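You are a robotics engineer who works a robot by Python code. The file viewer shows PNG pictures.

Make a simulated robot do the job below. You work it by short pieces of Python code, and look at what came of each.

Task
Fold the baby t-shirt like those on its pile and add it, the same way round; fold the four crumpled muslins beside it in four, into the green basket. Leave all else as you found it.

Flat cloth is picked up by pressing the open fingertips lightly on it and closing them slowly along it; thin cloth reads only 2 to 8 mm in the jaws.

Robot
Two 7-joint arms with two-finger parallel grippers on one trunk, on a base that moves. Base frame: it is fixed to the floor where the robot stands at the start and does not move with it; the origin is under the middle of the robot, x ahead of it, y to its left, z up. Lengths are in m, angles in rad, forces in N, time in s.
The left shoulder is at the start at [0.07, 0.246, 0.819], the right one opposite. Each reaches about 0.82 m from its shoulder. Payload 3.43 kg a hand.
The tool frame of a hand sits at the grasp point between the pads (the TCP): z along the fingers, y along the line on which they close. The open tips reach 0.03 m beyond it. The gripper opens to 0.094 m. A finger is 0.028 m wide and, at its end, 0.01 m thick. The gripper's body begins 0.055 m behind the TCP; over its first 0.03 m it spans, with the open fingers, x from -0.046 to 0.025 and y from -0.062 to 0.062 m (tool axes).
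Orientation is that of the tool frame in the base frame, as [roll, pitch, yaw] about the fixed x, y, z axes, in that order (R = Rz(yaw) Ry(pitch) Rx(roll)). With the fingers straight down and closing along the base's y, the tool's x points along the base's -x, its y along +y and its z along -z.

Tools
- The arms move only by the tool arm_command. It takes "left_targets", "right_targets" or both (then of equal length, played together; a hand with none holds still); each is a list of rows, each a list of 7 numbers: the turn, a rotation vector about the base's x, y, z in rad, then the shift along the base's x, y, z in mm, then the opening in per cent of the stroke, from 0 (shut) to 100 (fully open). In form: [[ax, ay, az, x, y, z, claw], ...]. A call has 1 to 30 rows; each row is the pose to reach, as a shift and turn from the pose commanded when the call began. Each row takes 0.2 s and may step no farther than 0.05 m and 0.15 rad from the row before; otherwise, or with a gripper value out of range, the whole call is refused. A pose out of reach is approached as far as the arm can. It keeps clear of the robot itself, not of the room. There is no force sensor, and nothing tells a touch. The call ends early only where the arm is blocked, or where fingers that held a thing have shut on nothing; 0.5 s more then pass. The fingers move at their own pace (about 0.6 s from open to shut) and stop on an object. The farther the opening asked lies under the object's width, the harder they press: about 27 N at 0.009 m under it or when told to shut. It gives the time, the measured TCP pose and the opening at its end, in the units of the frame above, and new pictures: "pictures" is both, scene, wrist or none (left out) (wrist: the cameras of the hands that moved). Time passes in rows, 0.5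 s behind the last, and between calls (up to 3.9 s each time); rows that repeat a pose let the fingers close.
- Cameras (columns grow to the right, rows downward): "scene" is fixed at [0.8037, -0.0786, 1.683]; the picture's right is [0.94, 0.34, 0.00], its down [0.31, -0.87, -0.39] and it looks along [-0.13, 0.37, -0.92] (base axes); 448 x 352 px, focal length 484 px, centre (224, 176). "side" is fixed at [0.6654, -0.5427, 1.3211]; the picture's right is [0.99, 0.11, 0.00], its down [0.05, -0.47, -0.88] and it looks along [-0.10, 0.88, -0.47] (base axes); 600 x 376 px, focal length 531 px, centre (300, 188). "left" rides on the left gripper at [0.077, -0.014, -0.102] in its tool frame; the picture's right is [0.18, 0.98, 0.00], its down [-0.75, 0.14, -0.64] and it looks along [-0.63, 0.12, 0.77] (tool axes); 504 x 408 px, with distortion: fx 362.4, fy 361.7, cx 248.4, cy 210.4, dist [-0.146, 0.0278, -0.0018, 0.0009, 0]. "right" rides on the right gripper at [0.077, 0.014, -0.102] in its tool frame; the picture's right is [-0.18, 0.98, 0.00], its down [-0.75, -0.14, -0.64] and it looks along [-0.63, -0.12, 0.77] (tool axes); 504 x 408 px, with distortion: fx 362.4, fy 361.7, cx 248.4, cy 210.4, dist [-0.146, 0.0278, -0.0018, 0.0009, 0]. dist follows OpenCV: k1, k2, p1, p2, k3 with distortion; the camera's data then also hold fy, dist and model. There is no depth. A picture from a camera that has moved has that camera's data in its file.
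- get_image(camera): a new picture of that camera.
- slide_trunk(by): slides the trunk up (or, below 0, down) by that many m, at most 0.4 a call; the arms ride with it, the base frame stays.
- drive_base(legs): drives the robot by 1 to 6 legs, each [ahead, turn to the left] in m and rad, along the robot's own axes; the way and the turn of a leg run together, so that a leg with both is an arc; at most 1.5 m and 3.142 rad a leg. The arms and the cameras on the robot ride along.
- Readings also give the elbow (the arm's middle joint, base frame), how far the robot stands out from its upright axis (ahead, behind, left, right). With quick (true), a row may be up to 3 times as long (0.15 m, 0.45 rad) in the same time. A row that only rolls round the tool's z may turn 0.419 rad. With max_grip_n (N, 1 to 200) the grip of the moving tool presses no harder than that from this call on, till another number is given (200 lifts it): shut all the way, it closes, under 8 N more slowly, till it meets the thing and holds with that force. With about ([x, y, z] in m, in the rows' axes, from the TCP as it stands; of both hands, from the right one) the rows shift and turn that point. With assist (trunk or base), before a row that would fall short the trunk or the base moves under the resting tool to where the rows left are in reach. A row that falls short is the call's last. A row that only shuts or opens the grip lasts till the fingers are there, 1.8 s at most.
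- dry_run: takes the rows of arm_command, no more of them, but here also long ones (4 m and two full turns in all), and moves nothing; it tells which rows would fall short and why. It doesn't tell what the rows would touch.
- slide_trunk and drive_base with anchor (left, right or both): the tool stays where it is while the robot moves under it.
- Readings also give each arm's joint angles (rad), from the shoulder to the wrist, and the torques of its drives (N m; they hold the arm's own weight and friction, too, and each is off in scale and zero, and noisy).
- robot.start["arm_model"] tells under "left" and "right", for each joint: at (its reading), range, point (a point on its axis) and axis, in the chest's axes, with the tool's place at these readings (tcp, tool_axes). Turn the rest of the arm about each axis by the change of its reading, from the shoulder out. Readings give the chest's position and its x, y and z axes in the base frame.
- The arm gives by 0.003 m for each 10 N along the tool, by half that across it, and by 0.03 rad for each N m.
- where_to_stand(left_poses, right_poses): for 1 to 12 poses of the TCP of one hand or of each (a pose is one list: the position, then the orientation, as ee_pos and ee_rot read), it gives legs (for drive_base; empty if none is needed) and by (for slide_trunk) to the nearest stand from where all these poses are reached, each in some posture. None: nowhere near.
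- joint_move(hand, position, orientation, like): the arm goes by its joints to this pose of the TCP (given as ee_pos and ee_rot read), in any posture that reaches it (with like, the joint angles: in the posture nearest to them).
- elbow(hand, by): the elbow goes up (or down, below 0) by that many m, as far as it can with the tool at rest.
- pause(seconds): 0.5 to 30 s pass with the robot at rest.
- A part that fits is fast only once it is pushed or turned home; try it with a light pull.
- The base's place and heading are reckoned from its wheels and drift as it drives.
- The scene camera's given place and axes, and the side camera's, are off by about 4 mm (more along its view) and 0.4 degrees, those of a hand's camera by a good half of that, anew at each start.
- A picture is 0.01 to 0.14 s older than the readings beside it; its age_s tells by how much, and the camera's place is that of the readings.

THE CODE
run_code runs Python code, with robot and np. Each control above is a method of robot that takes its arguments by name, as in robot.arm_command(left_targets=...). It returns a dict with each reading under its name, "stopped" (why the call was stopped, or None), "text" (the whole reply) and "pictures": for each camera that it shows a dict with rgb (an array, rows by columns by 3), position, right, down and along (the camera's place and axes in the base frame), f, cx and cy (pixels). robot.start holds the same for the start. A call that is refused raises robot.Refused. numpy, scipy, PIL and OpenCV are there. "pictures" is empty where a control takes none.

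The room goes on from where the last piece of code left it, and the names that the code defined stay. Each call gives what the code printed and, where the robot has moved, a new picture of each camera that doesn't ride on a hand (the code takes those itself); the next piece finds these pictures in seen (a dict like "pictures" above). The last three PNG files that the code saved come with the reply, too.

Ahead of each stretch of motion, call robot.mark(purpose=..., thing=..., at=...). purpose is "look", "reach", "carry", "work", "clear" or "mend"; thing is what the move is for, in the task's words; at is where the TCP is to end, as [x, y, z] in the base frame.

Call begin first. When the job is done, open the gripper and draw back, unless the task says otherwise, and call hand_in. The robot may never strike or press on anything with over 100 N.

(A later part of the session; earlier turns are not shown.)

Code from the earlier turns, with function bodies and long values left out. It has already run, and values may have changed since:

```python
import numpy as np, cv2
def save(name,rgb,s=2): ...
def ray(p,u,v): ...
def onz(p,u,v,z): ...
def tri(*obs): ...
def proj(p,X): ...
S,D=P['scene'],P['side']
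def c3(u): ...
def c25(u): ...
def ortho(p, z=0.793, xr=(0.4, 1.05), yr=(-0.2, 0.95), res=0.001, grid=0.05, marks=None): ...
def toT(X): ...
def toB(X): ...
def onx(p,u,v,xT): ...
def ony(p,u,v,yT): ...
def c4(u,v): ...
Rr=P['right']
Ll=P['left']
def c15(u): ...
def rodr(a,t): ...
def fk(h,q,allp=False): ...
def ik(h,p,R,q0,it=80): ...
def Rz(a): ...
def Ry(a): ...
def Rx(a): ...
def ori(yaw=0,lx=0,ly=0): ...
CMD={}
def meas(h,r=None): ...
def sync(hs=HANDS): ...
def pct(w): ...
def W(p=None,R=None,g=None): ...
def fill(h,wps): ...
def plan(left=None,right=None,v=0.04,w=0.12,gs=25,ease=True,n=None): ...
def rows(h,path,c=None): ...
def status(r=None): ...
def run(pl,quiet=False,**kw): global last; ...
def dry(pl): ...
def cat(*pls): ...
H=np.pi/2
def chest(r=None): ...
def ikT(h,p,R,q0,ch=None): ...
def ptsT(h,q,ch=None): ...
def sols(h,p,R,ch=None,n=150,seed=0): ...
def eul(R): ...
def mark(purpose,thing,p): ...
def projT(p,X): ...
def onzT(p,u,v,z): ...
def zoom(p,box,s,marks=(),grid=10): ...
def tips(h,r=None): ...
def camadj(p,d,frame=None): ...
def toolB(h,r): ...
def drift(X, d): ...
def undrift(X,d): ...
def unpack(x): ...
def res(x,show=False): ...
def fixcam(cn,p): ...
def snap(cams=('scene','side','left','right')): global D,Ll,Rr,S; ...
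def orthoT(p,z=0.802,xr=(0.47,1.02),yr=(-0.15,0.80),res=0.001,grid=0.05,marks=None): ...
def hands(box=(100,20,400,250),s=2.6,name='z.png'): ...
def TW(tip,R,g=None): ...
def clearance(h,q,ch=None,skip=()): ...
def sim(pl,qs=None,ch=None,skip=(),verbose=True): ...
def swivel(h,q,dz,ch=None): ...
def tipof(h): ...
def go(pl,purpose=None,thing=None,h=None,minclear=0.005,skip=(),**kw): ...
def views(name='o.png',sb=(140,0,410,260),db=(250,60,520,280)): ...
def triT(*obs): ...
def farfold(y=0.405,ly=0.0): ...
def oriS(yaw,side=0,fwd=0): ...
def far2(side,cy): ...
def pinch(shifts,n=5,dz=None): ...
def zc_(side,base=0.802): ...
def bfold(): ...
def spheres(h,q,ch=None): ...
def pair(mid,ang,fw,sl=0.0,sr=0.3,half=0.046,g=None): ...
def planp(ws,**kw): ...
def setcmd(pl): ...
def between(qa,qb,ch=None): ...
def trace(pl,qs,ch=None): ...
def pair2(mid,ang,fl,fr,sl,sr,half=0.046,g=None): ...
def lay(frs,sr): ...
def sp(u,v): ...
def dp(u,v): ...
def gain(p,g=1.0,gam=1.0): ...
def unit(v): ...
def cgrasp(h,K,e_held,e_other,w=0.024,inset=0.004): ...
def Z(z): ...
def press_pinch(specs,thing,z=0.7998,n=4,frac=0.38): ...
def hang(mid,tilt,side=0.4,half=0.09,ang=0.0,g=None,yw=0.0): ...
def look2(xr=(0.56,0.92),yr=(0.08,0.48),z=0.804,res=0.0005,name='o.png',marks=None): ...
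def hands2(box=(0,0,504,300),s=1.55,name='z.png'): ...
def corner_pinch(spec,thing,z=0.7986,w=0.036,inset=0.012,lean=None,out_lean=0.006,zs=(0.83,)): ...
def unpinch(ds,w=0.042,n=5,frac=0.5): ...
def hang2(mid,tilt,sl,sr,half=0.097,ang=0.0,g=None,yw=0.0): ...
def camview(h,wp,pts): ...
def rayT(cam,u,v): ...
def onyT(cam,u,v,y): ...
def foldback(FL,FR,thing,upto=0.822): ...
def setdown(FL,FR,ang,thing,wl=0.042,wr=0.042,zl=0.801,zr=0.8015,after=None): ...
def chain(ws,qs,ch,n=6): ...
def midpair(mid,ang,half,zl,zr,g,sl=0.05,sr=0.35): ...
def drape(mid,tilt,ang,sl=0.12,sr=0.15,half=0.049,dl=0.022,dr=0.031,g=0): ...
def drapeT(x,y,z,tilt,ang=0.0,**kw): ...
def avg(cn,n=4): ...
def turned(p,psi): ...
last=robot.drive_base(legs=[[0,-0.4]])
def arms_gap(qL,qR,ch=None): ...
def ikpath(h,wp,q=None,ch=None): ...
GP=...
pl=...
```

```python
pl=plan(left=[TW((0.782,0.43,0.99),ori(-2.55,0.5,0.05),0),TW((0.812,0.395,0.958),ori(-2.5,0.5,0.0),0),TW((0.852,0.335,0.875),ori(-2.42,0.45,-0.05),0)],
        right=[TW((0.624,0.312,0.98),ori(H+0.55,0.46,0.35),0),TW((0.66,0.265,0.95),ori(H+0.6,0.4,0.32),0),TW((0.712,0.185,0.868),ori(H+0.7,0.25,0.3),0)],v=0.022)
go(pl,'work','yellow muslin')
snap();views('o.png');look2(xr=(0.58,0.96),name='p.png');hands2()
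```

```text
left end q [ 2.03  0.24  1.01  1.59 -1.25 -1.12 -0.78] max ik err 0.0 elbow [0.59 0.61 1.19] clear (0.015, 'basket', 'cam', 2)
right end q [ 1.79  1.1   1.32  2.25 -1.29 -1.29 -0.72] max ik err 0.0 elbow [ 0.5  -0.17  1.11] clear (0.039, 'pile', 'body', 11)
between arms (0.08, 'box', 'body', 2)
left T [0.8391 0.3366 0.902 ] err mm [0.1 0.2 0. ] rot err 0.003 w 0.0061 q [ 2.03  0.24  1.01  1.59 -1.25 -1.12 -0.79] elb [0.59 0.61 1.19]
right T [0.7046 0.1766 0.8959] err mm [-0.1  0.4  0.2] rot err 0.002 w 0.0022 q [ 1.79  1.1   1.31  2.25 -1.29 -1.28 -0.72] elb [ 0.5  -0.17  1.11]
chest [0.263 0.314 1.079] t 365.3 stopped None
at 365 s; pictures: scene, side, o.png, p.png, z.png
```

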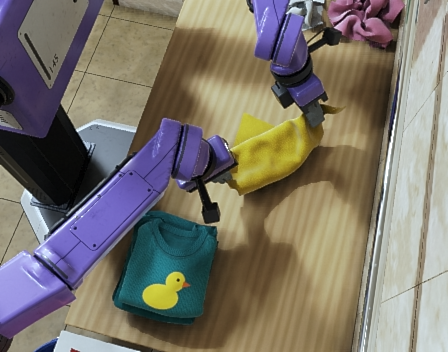

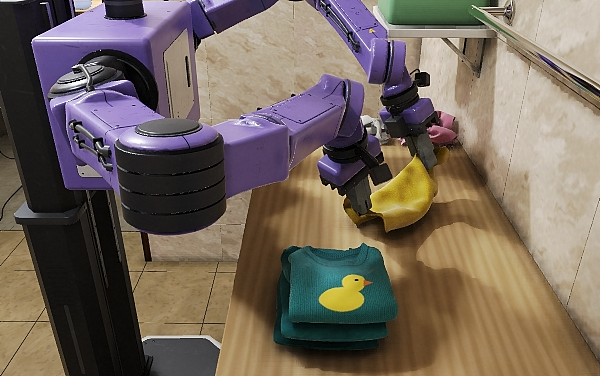

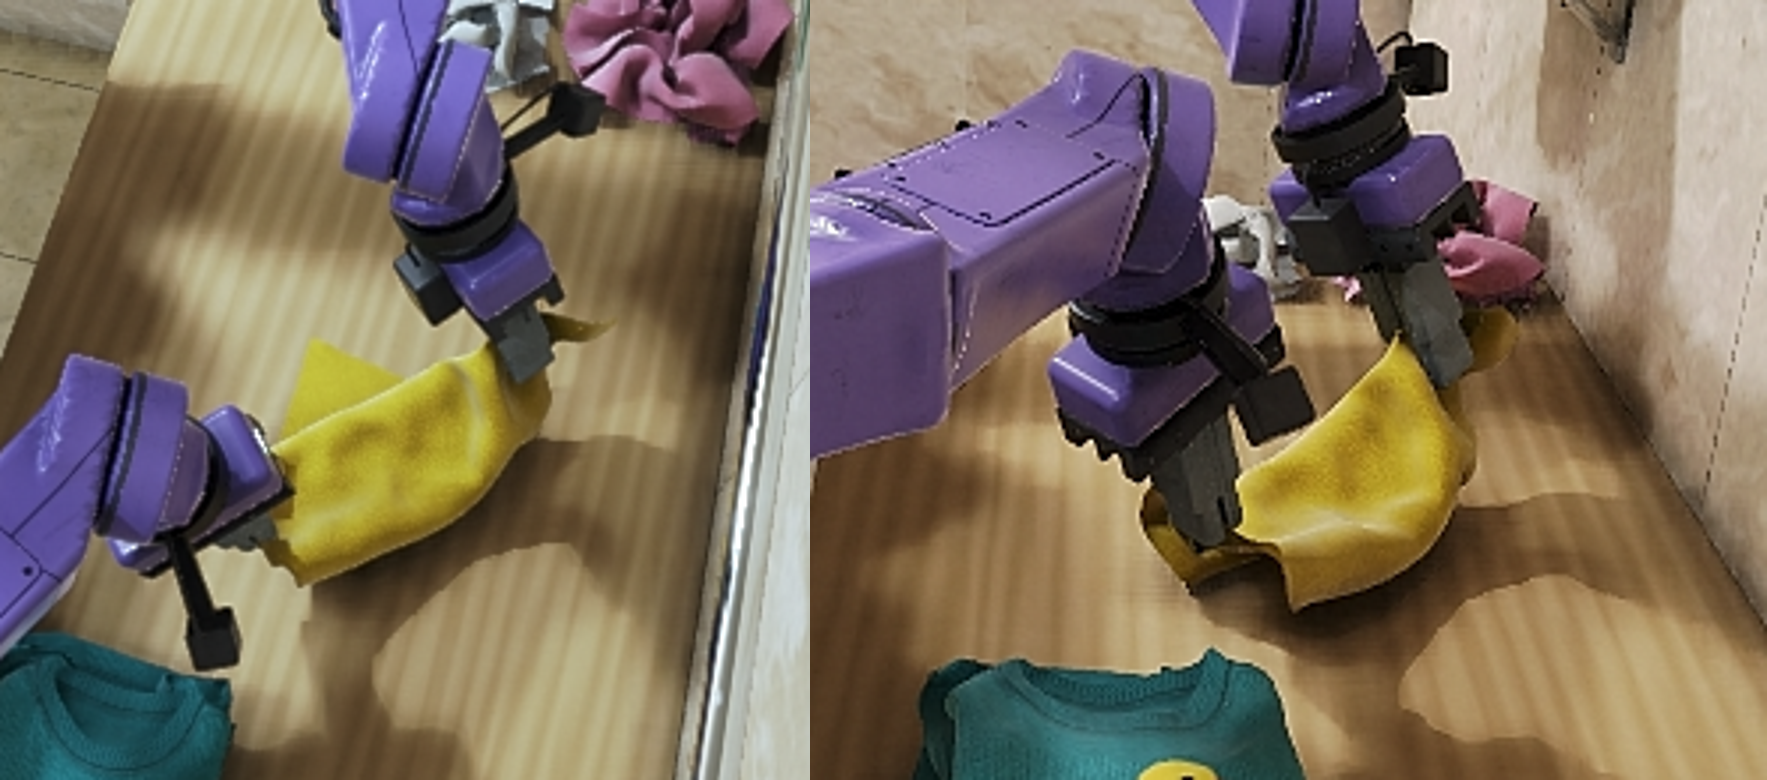

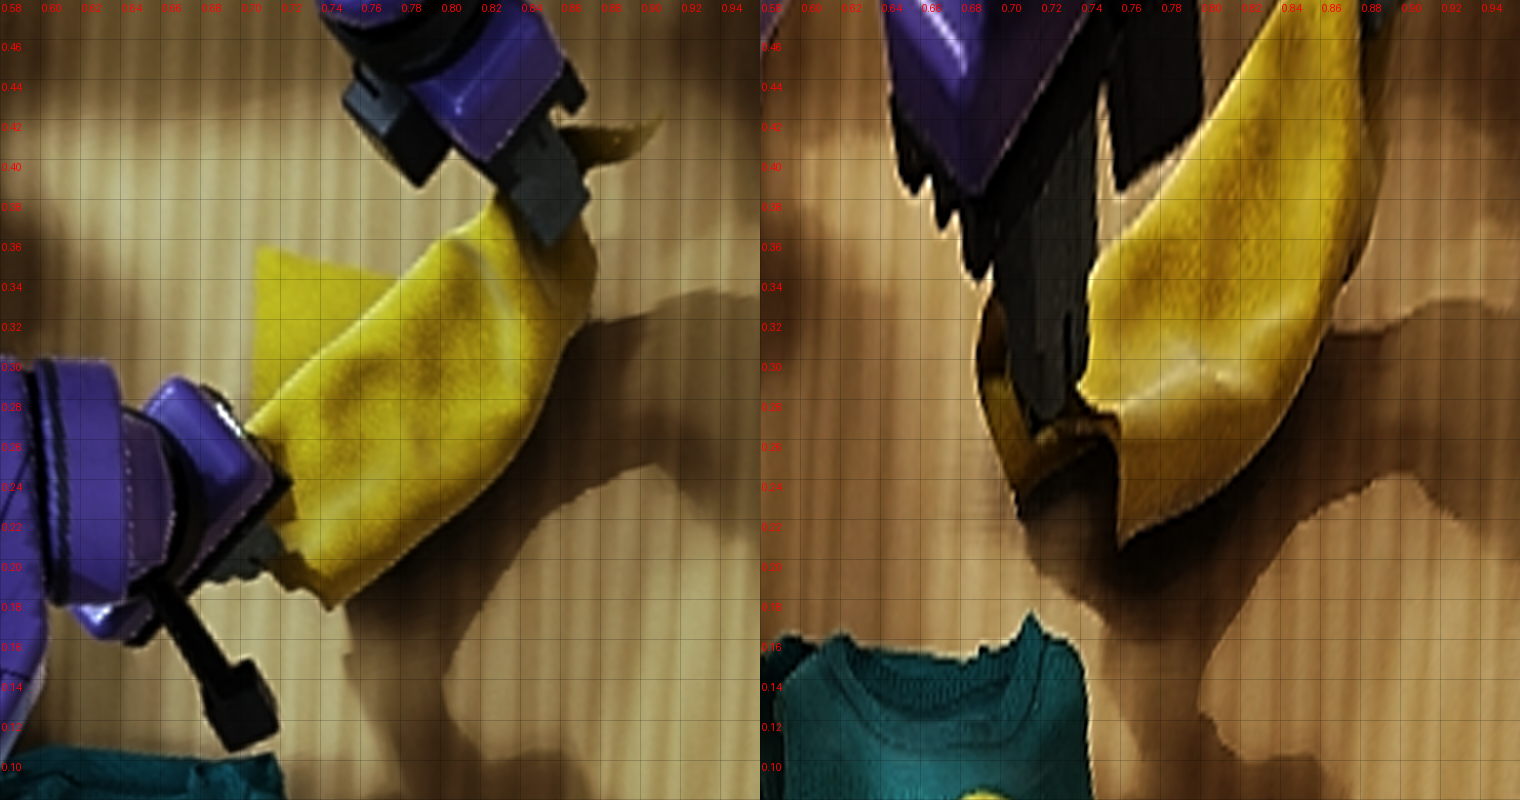

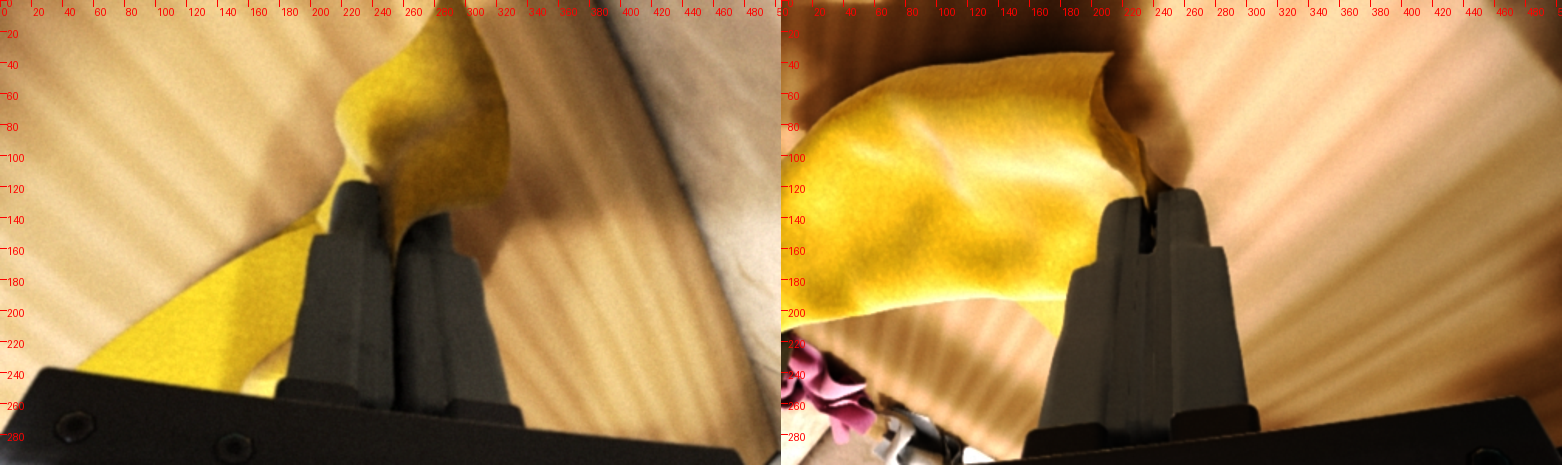

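```python
gw=0.041/0.00094
specL=((0.708,0.356),(-0.02,-1),(1,-0.23))
c,d,y=cgrasp('left',*specL,w=0.041,inset=0.012);print(c,d,y)
RRh=ori(H+0.72,0.12,0.3)
p1=plan(left=[TW((0.882,0.305,0.835),ori(-2.42,0.45,-0.1),0)],right=[TW((0.727,0.165,0.845),RRh,0)],v=0.022);keep=dict(CMD);setcmd(p1)
p2=plan(left=[TW((0.882,0.305,0.84),ori(-2.42,0.45,-0.1),gw)],right=[W()],gs=25,ease=False);setcmd(p2)
p3=plan(left=[TW((0.85,0.315,0.90),ori(-2.42,0.38,-0.08),gw),TW((0.775,0.328,0.895),ori(y,0.14,-0.06),gw),TW(c+Z(0.85),ori(y,0,-0.03),gw)],right=[W(),W(),W()],v=0.036);CMD.update(keep)
go(cat(p1,p2),'work','yellow muslin');go(p3,'reach','yellow muslin')
snap()
save('o.png',np.hstack([orthoT(gain(Ll,1,1.2),0.802,(0.67,0.83),(0.24,0.40),0.00025,0.02,marks=[specL[0]]),zoom(Ll,(130,0,450,256),2.5,grid=20)]),1)
```

```text
[0.72798697 0.33037246 0.        ] [ 0.61498371 -0.78853982  0.        ] -2.479227351175862
left end q [ 1.89  0.14  1.02  1.39 -1.29 -1.04 -0.86] max ik err 0.0 elbow [0.61 0.58 1.16] clear (0.032, 'shelf', 'fore', 2)
right end q [ 1.75  1.07  1.3   2.09 -1.13 -1.31 -0.91] max ik err 0.0 elbow [ 0.5  -0.17  1.1 ] clear (0.02, 'pile', 'body', 2)
between arms (0.087, 'box', 'body', 4)
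left T [0.8696 0.3084 0.8672] err mm [0.7 0.6 0.3] rot err 0.006 w 0.041 q [ 1.89  0.14  1.03  1.39 -1.28 -1.05 -0.87] elb [0.61 0.58 1.16]
right T [0.7233 0.1567 0.8735] err mm [-0.1  0.6  0.1] rot err 0.004 w 0.0022 q [ 1.76  1.08  1.3   2.1  -1.13 -1.31 -0.92] elb [ 0.5  -0.17  1.1 ]
chest [0.263 0.314 1.078] t 370.7 stopped None
left end q [ 1.99  0.28  1.09  1.69 -0.78 -1.38 -0.88] max ik err 0.0 elbow [0.59 0.62 1.18] clear (0.036, 'shelf', 'fore', 0)
right end q [ 1.76  1.07  1.29  2.1  -1.13 -1.31 -0.91] max ik err 0.0 elbow [ 0.5  -0.17  1.1 ] clear (0.02, 'pile', 'body', 0)
between arms (0.069, 'body', 'body', 6)
left T [0.7279 0.3315 0.8799] err mm [-0.   0.2 -0.1] rot err 0.005 w 0.041 q [ 2.    0.28  1.08  1.7  -0.78 -1.36 -0.88] elb [0.59 0.62 1.19]
right T [0.7232 0.1567 0.8738] err mm [-0.2  0.6  0.4] rot err 0.004 w 0.0022 q [ 1.73  1.08  1.32  2.1  -1.13 -1.32 -0.91] elb [ 0.5  -0.17  1.1 ]
chest [0.263 0.314 1.078] t 372.7 stopped None
at 373 s; pictures: scene, side, o.png
```

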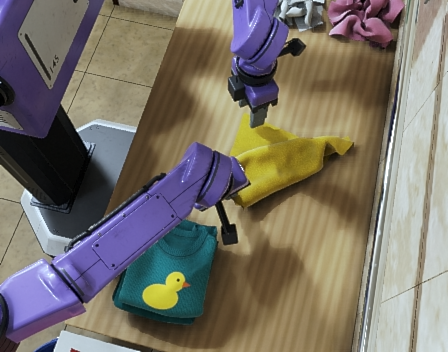

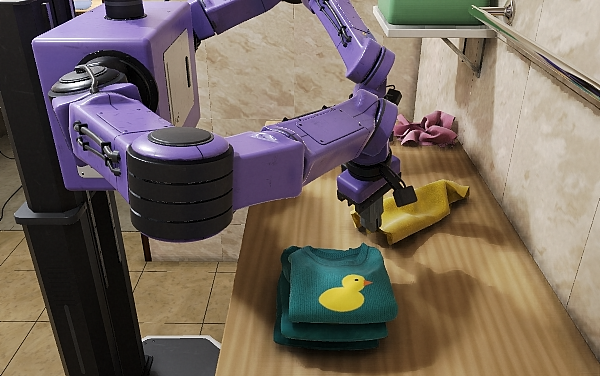

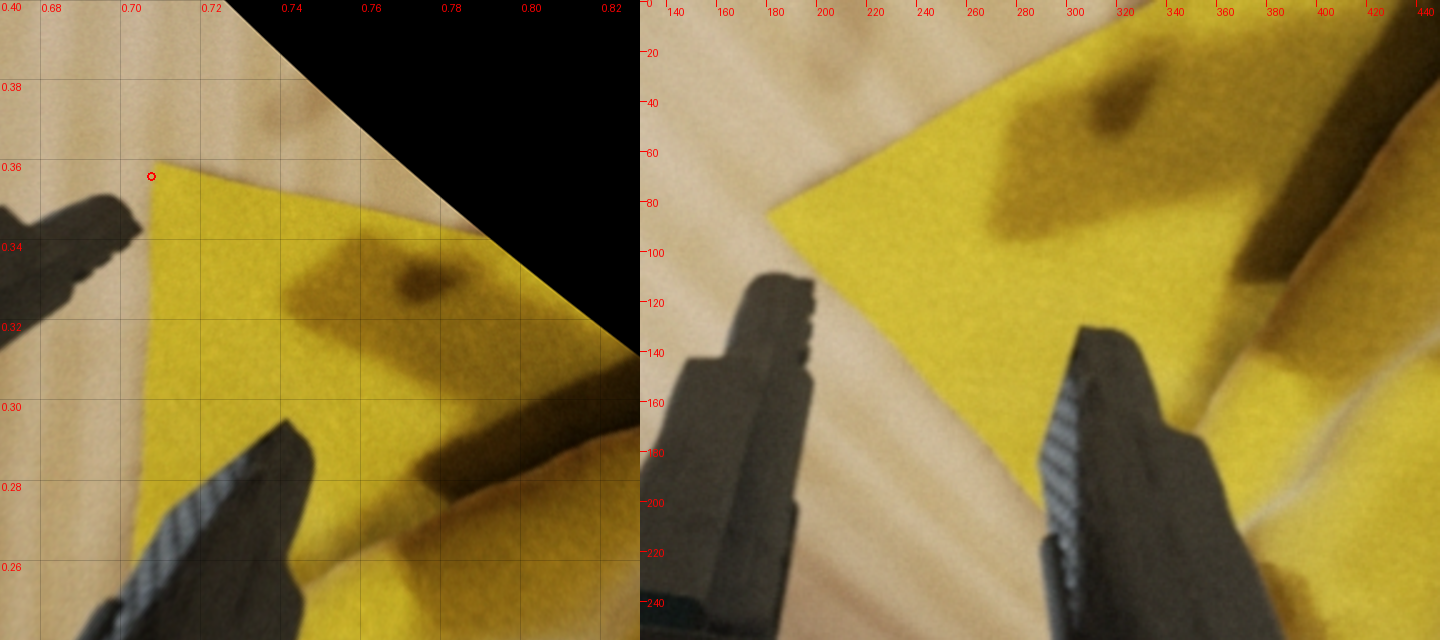

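```python
GP.update(corner_pinch({'left':((0.708,0.359),(-0.03,-1),(1,-0.22))},'yellow muslin',z=0.7976,w=0.041,inset=0.012,zs=(0.828,)))
snap();hands2()
```

```text
left end q [ 1.89  0.18  1.03  1.58 -0.85 -1.32 -0.9 ] max ik err 0.0 elbow [0.61 0.59 1.16] clear (0.052, 'shelf', 'fore', 9)
left T [0.7388 0.3206 0.8308] err mm [0.1 0.9 3.2] rot err 0.003 w 0.0 q [ 1.9   0.18  1.04  1.58 -0.85 -1.32 -0.9 ] elb [0.61 0.6  1.16]
right T [0.7226 0.157  0.8741] err mm [-0.9  0.8  0.7] rot err 0.005 w 0.0022 q [ 1.73  1.08  1.32  2.1  -1.14 -1.32 -0.91] elb [ 0.5  -0.17  1.1 ]
chest [0.262 0.314 1.079] t 379.7 stopped None
at 380 s; pictures: scene, side, z.png
```

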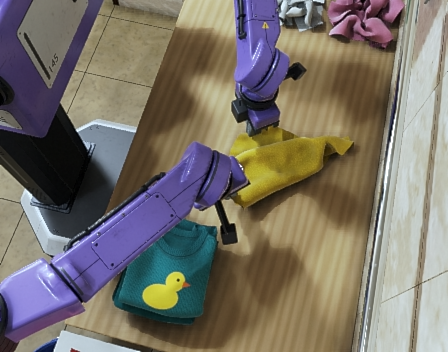

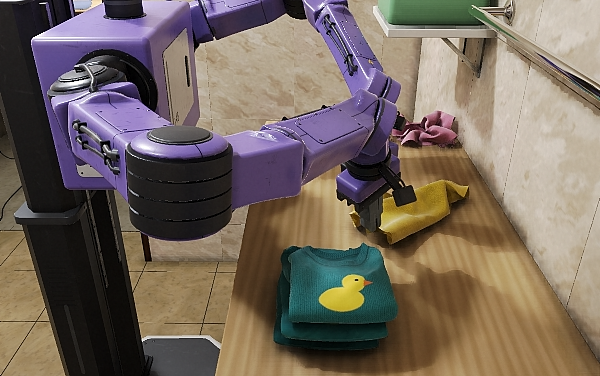

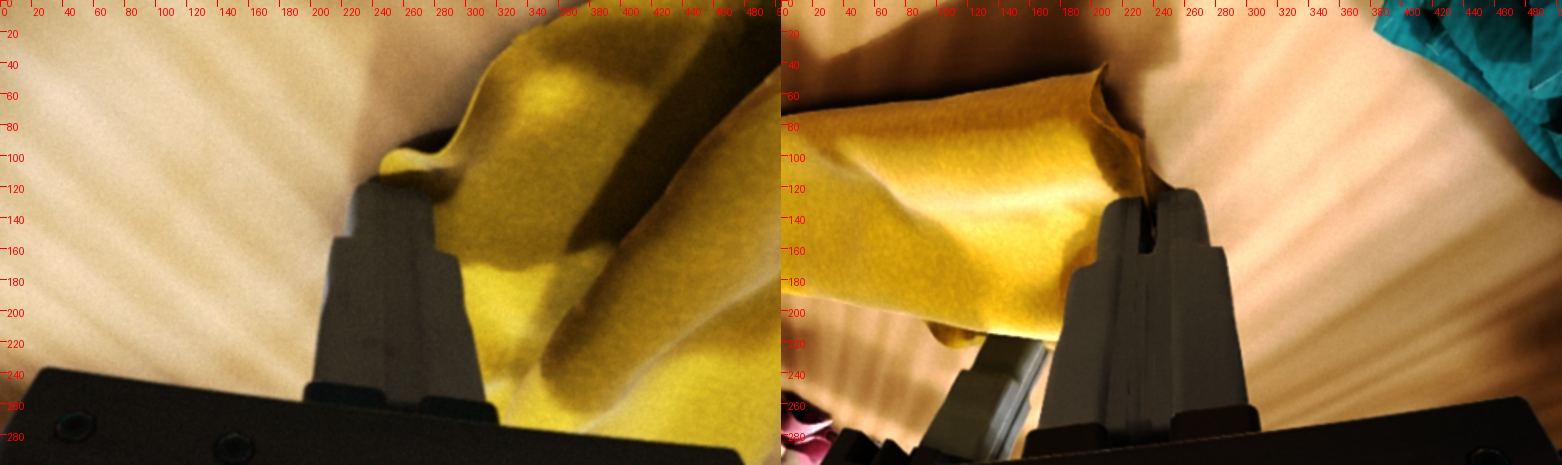

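```python
c,d,y=GP['left'];p,Rm_=meas('left',last);print('lean along d',Rm_[:,2]@d)
t=tipof('left')
pl=plan(left=[TW((t[0],t[1],0.82),ori(y),0),TW(np.array([t[0],t[1],0.838])-0.008*d,ori(y),0.046/0.00094)],v=0.025,ease=False)
go(pl,'mend','yellow muslin')
snap()
save('o.png',np.hstack([orthoT(gain(Ll,1,1.2),0.802,(0.67,0.83),(0.24,0.40),0.00025,0.02),zoom(Ll,(130,0,450,256),2.5,grid=20)]),1)
```

```text
lean along d -0.0035903885772572298
left end q [ 1.97  0.23  1.07  1.64 -0.78 -1.38 -0.88] max ik err 0.0002 elbow [0.6  0.61 1.18] clear (0.054, 'shelf', 'fore', 0)
left T [0.7344 0.3266 0.8676] err mm [ 0.8  0.5 -0.4] rot err 0.004 w 0.0458 q [ 1.97  0.24  1.07  1.64 -0.79 -1.38 -0.88] elb [0.6  0.61 1.18]
right T [0.7233 0.1568 0.8738] err mm [-0.1  0.7  0.4] rot err 0.004 w 0.0022 q [ 1.73  1.08  1.32  2.1  -1.13 -1.32 -0.91] elb [ 0.5  -0.17  1.1 ]
chest [0.263 0.314 1.078] t 380.7 stopped None
at 381 s; pictures: scene, side, o.png
```

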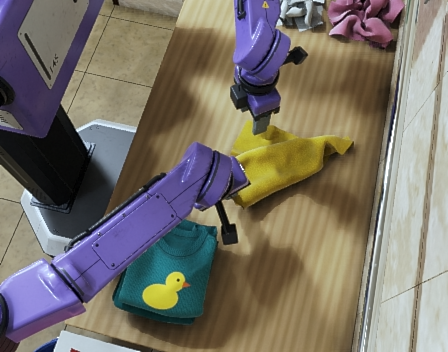

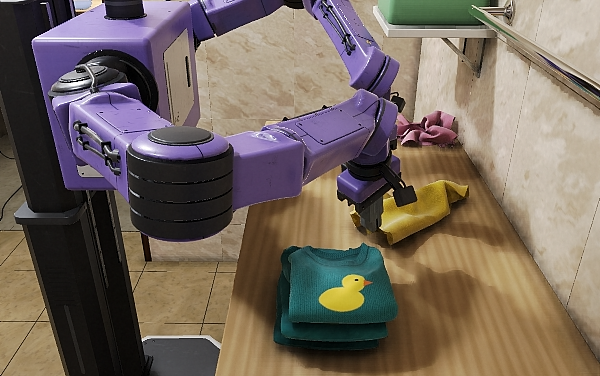

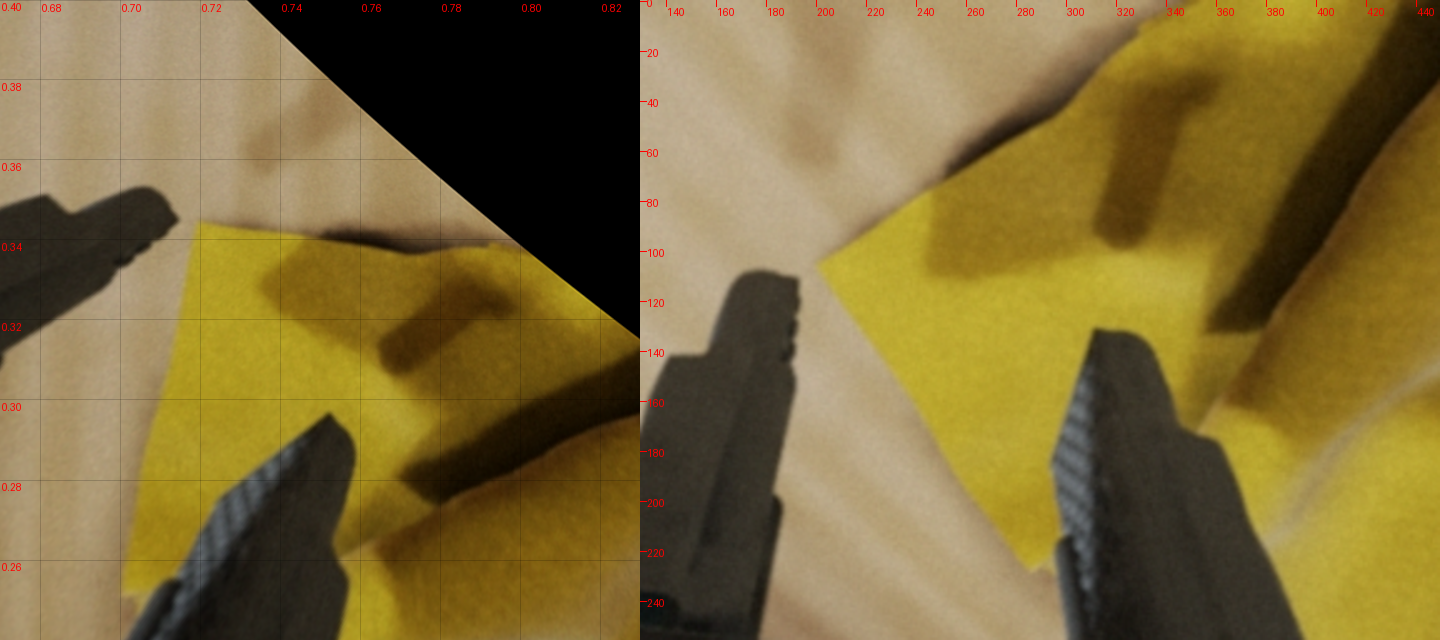

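```python
def press(spec,z,w=0.046,inset=0.013,out_lean=0.008,zs=(0.825,)):
    G={};out={}
    for h,(K,eh,eo) in spec.items():
        c,d,y=cgrasp(h,K,eh,eo,w=w,inset=inset);G[h]=(c,d,ori(y,*(-out_lean*d[:2])));out[h]=(c,d,y)
    g=w/0.00094
    p1=plan(**{h:[TW(c+Z(zz),R,g) for zz in zs]+[TW(c+Z(0.807),R,g)] for h,(c,d,R) in G.items()},v=0.028)
    keep=dict(CMD);setcmd(p1)
    p2=plan(**{h:[TW(c+Z(z[h]),R)] for h,(c,d,R) in G.items()},v=0.005,ease=False)
    CMD.update(keep);return cat(p1,p2),out
def closeto(hs,g1,n):
    return {h:[(CMD[h][0],CMD[h][1],CMD[h][2]+(g1-CMD[h][2])*i/n) for i in range(1,n+1)] for h in hs}
pl,o=press({'left':((0.719,0.344),(-0.2,-1),(1,-0.13))},{'left':0.798});GP.update(o)
keep=dict(CMD);setcmd(pl);p2=closeto(['left'],20,6);CMD.update(keep)
go(cat(pl,p2),'reach','yellow muslin')
snap();save('o.png',zoom(gain(Ll,1.3,1),(150,20,400,220),5,grid=20),1)
```

```text
left end q [ 1.88  0.17  1.05  1.56 -0.85 -1.34 -0.93] max ik err 0.0 elbow [0.61 0.59 1.15] clear (0.052, 'shelf', 'fore', 3)
left T [0.74   0.3147 0.8307] err mm [-0.2  0.1  2.7] rot err 0.006 w 0.0189 q [ 1.88  0.18  1.06  1.57 -0.86 -1.35 -0.93] elb [0.61 0.59 1.15]
right T [0.7227 0.1567 0.874 ] err mm [-0.7  0.5  0.6] rot err 0.005 w 0.0022 q [ 1.73  1.08  1.32  2.1  -1.14 -1.32 -0.91] elb [ 0.5  -0.17  1.1 ]
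chest [0.262 0.314 1.079] t 384.5 stopped None
at 385 s; pictures: scene, side, o.png
```

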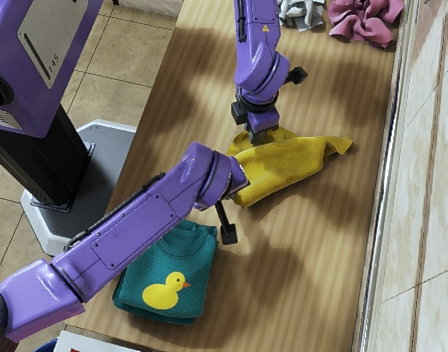

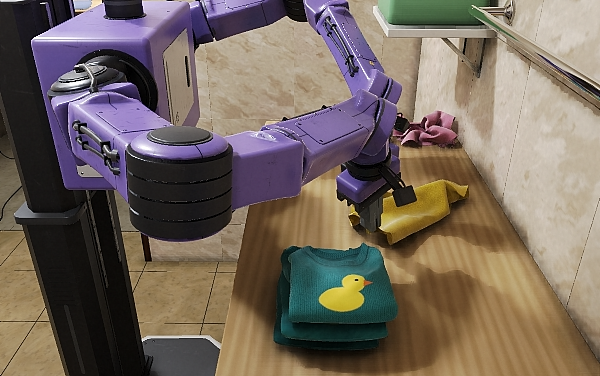

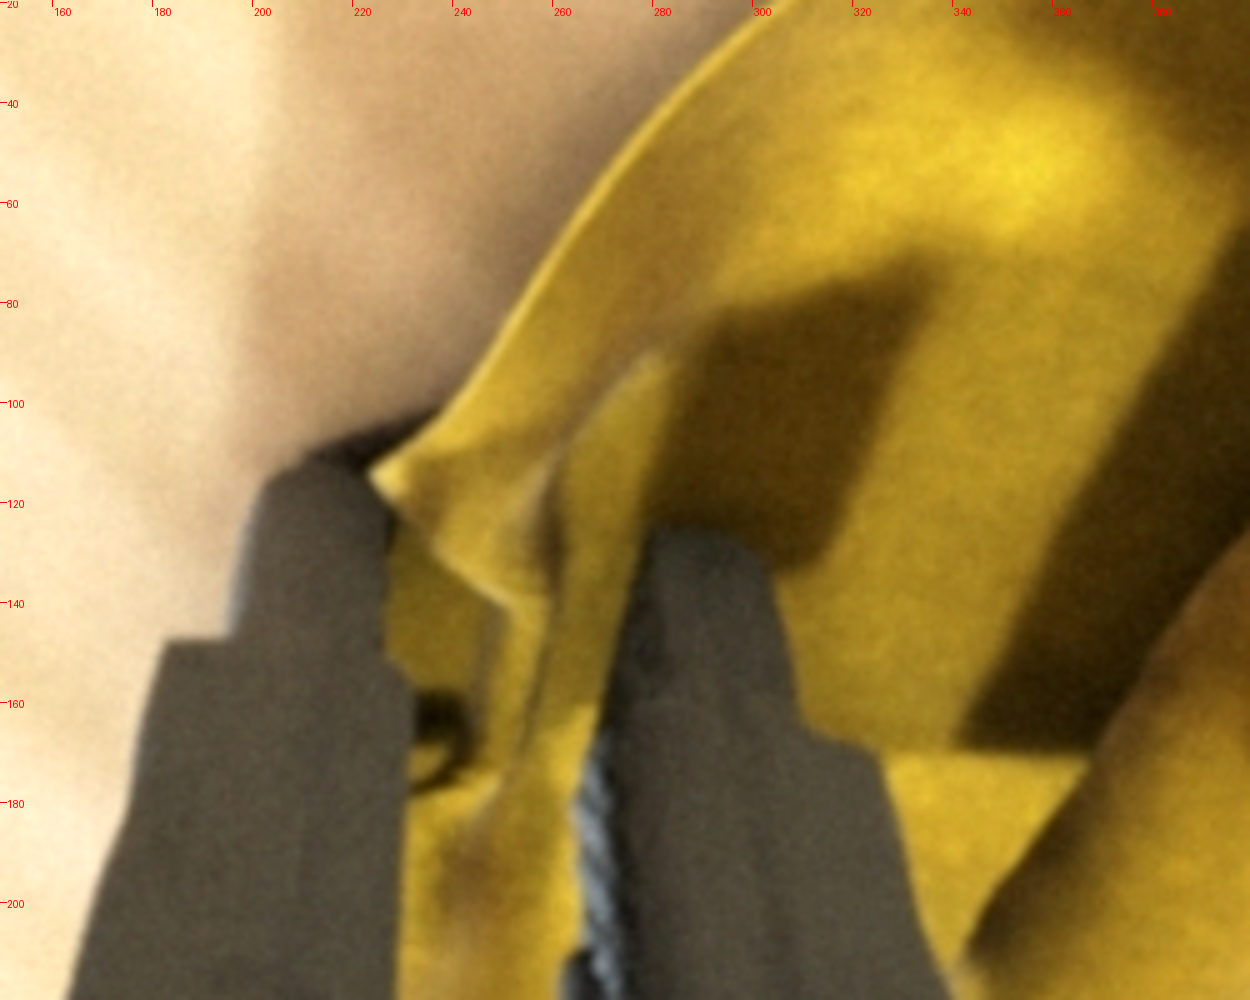

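```python
go(closeto(['left'],0,4),'reach','yellow muslin')
snap();save('o.png',zoom(gain(Ll,1.3,1),(150,20,400,220),4,grid=20),1)
```

```text
left end q [ 1.87  0.17  1.05  1.56 -0.85 -1.35 -0.93] max ik err 0.0 elbow [0.61 0.59 1.15] clear (0.053, 'shelf', 'fore', 0)
left T [0.7398 0.3146 0.8308] err mm [-0.3  0.   2.8] rot err 0.004 w 0.0019 q [ 1.88  0.17  1.06  1.56 -0.85 -1.35 -0.93] elb [0.61 0.59 1.15]
right T [0.7226 0.1569 0.8741] err mm [-0.8  0.7  0.7] rot err 0.005 w 0.0022 q [ 1.73  1.08  1.32  2.1  -1.14 -1.32 -0.91] elb [ 0.5  -0.17  1.1 ]
chest [0.262 0.314 1.079] t 385.8 stopped None
at 386 s; pictures: scene, side, o.png
```

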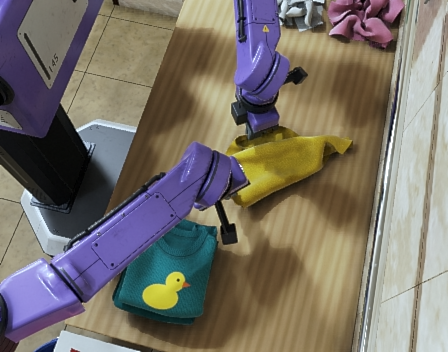

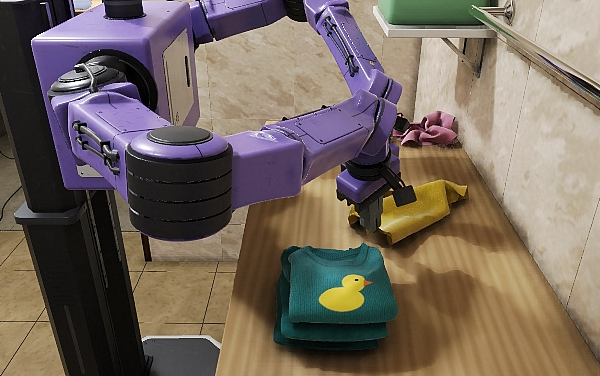

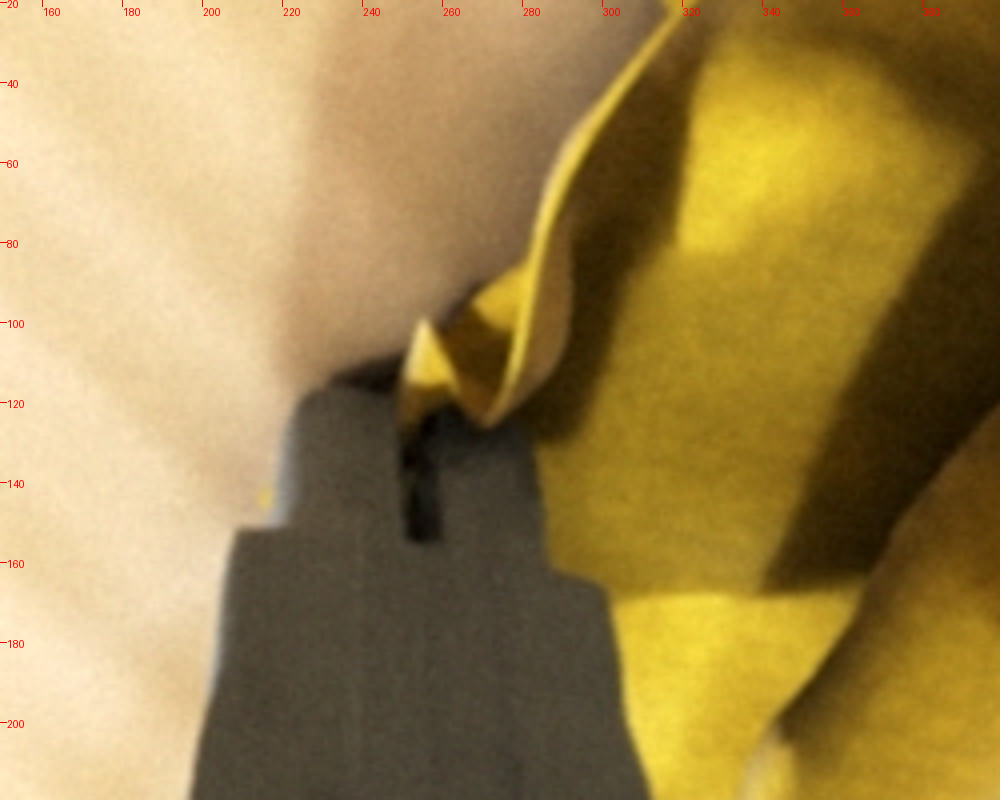

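```python
w0=(TW((0.738,0.325,0.865),ori(-2.35,0.1,-0.06),0),TW((0.726,0.168,0.885),ori(H+0.62,0.17,0.3),0))
ws=[w0,hang((0.71,0.262,0.975),0.32,0.33,0.09,g=0,yw=0.33),hang((0.675,0.275,1.06),0.4,0.42,0.094,g=0,yw=0.05)]
go(planp(ws,v=0.033),'work','yellow muslin')
snap();views('o.png');hands2()
```

```text
left end q [ 2.56  0.84  1.14  2.22 -0.78 -1.13 -0.13] max ik err 0.0 elbow [0.45 0.76 1.25] clear (0.053, 'shelf', 'cam', 5)
right end q [ 2.19  1.23  1.52  2.31 -0.78 -1.51 -0.11] max ik err 0.0 elbow [ 0.44 -0.19  1.15] clear (0.033, 'pile', 'body', 0)
between arms (0.057, 'body', 'body', 0)
left T [0.6649 0.3818 1.0849] err mm [ 0.6  0.5 -0.3] rot err 0.005 w 0.0019 q [ 2.56  0.84  1.14  2.22 -0.78 -1.13 -0.14] elb [0.45 0.76 1.25]
right T [0.665  0.1689 1.0851] err mm [ 0.7  0.1 -0.1] rot err 0.004 w 0.0022 q [ 2.22  1.24  1.49  2.31 -0.78 -1.5  -0.12] elb [ 0.44 -0.19  1.15]
chest [0.263 0.314 1.079] t 388.6 stopped None
at 389 s; pictures: scene, side, o.png, z.png
```

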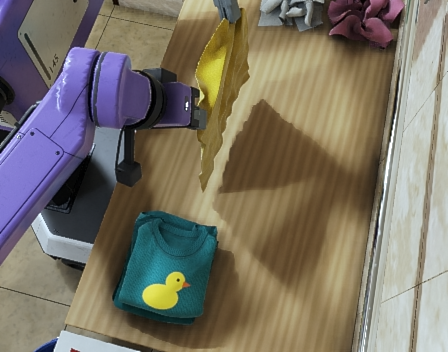

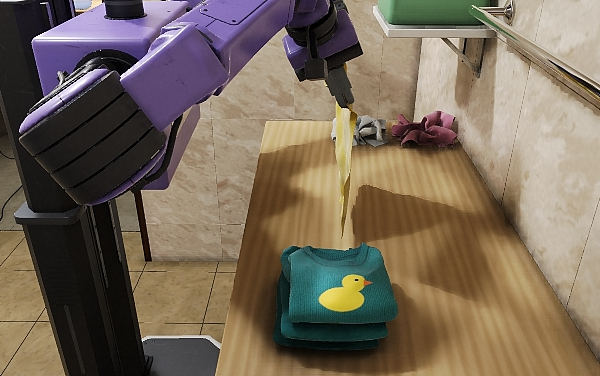

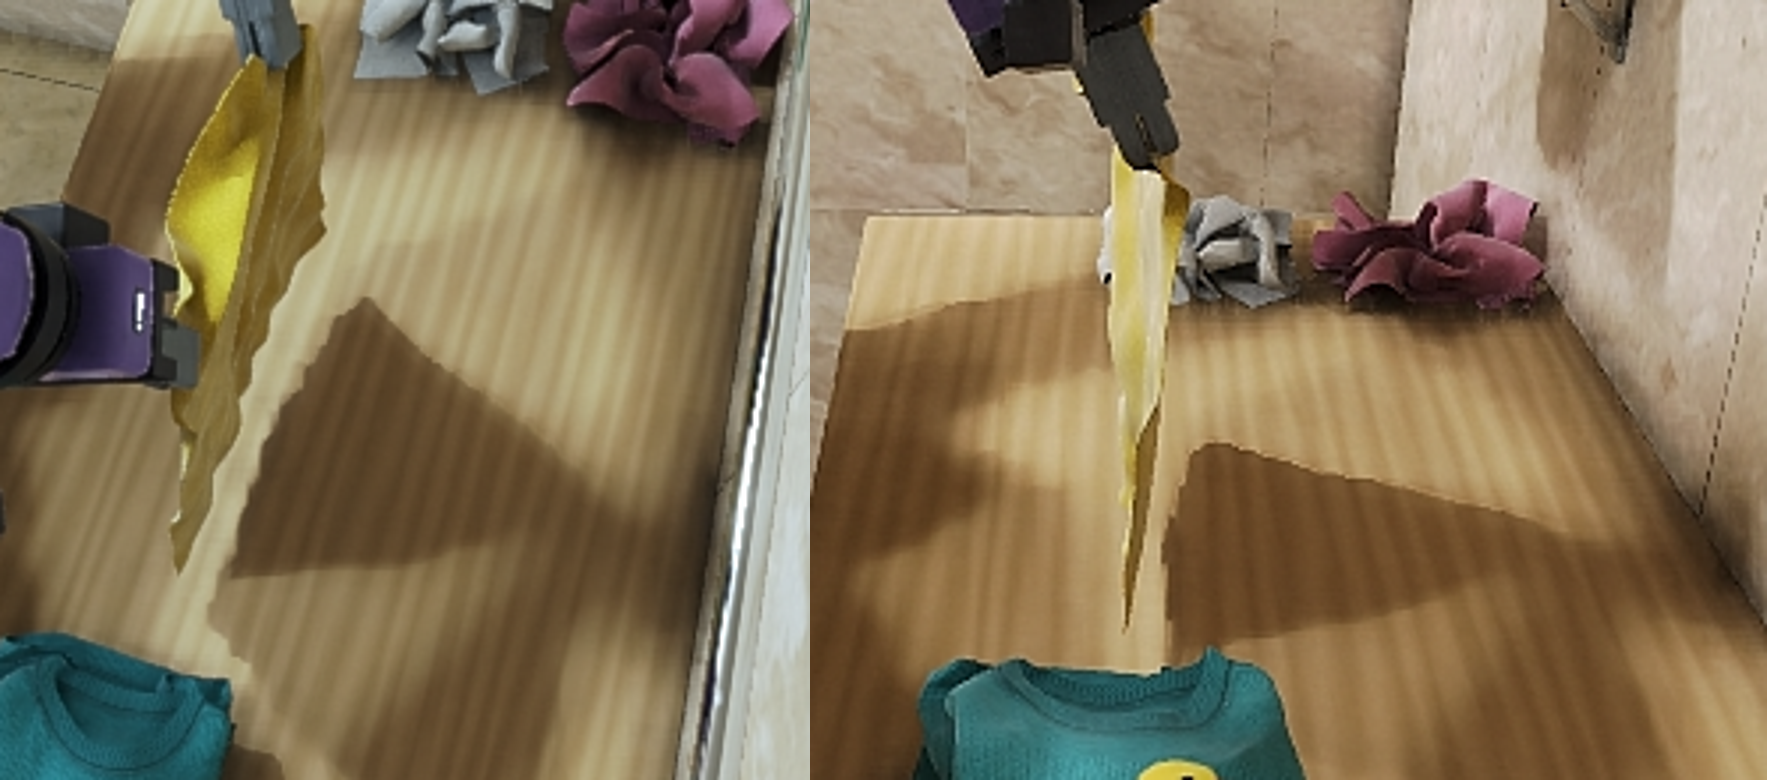

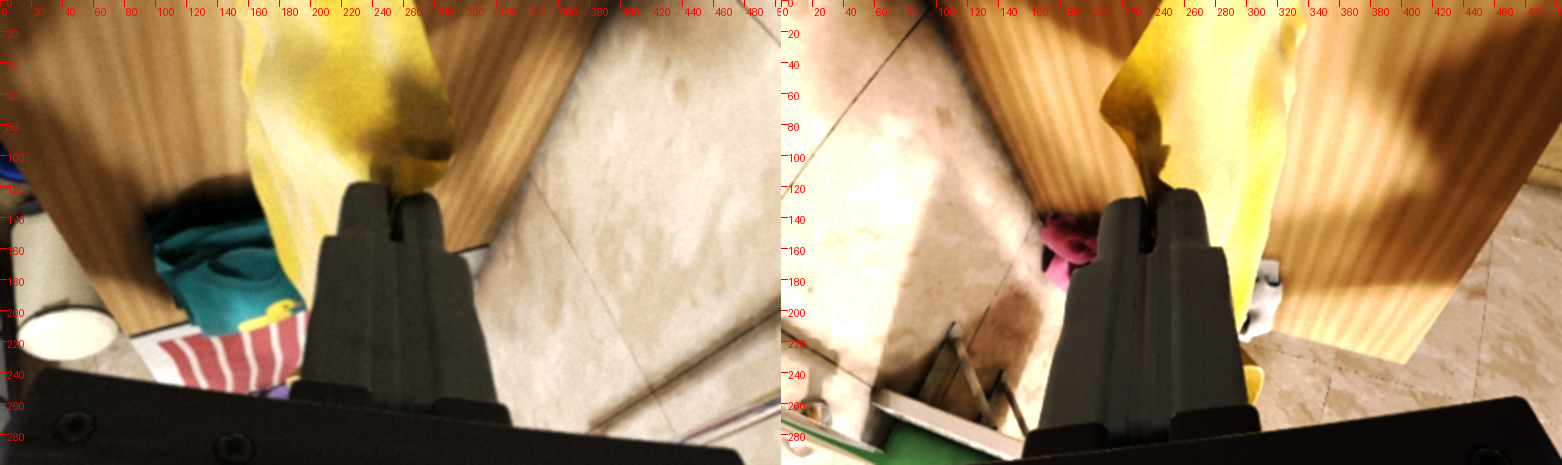

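```python
print(triT((S,199.5,191),(D,341.5,238.5)))
ws=[hang((0.678,0.282,1.04),0.4,0.42,0.095,g=0,yw=0.05),hang((0.73,0.283,1.02),0.46,0.4,0.096,g=0,yw=0.05),hang((0.787,0.283,0.963),0.55,0.3,0.097,g=0,yw=0.1),hang((0.842,0.283,0.89),0.6,0.2,0.097,g=0,yw=0.2)]
go(planp(ws,v=0.028),'work','yellow muslin')
snap();views('o.png');look2(name='p.png');hands2()
```

```text
(array([0.6735, 0.1559, 0.8244]), [0.0032, 0.0032])
left end q [ 2.16  0.48  0.89  1.89 -1.59 -0.83 -0.09] max ik err 0.0 elbow [0.56 0.68 1.21] clear (0.039, 'shelf', 'cam', 6)
right end q [ 1.83  0.9   1.26  2.   -1.66 -1.14 -0.24] max ik err 0.0 elbow [ 0.54 -0.14  1.12] clear (0.055, 'pile', 'body', 9)
between arms (0.128, 'box', 'box', 9)
left T [0.8259 0.3859 0.9142] err mm [ 0.5 -0.  -0.1] rot err 0.005 w 0.0019 q [ 2.14  0.49  0.91  1.88 -1.58 -0.85 -0.1 ] elb [0.56 0.68 1.21]
right T [0.8261 0.1808 0.9142] err mm [ 0.7  0.7 -0.1] rot err 0.007 w 0.0022 q [ 1.79  0.91  1.3   2.   -1.66 -1.16 -0.25] elb [ 0.54 -0.14  1.12]
chest [0.263 0.314 1.079] t 393.6 stopped None
at 394 s; pictures: scene, side, o.png, p.png, z.png
```

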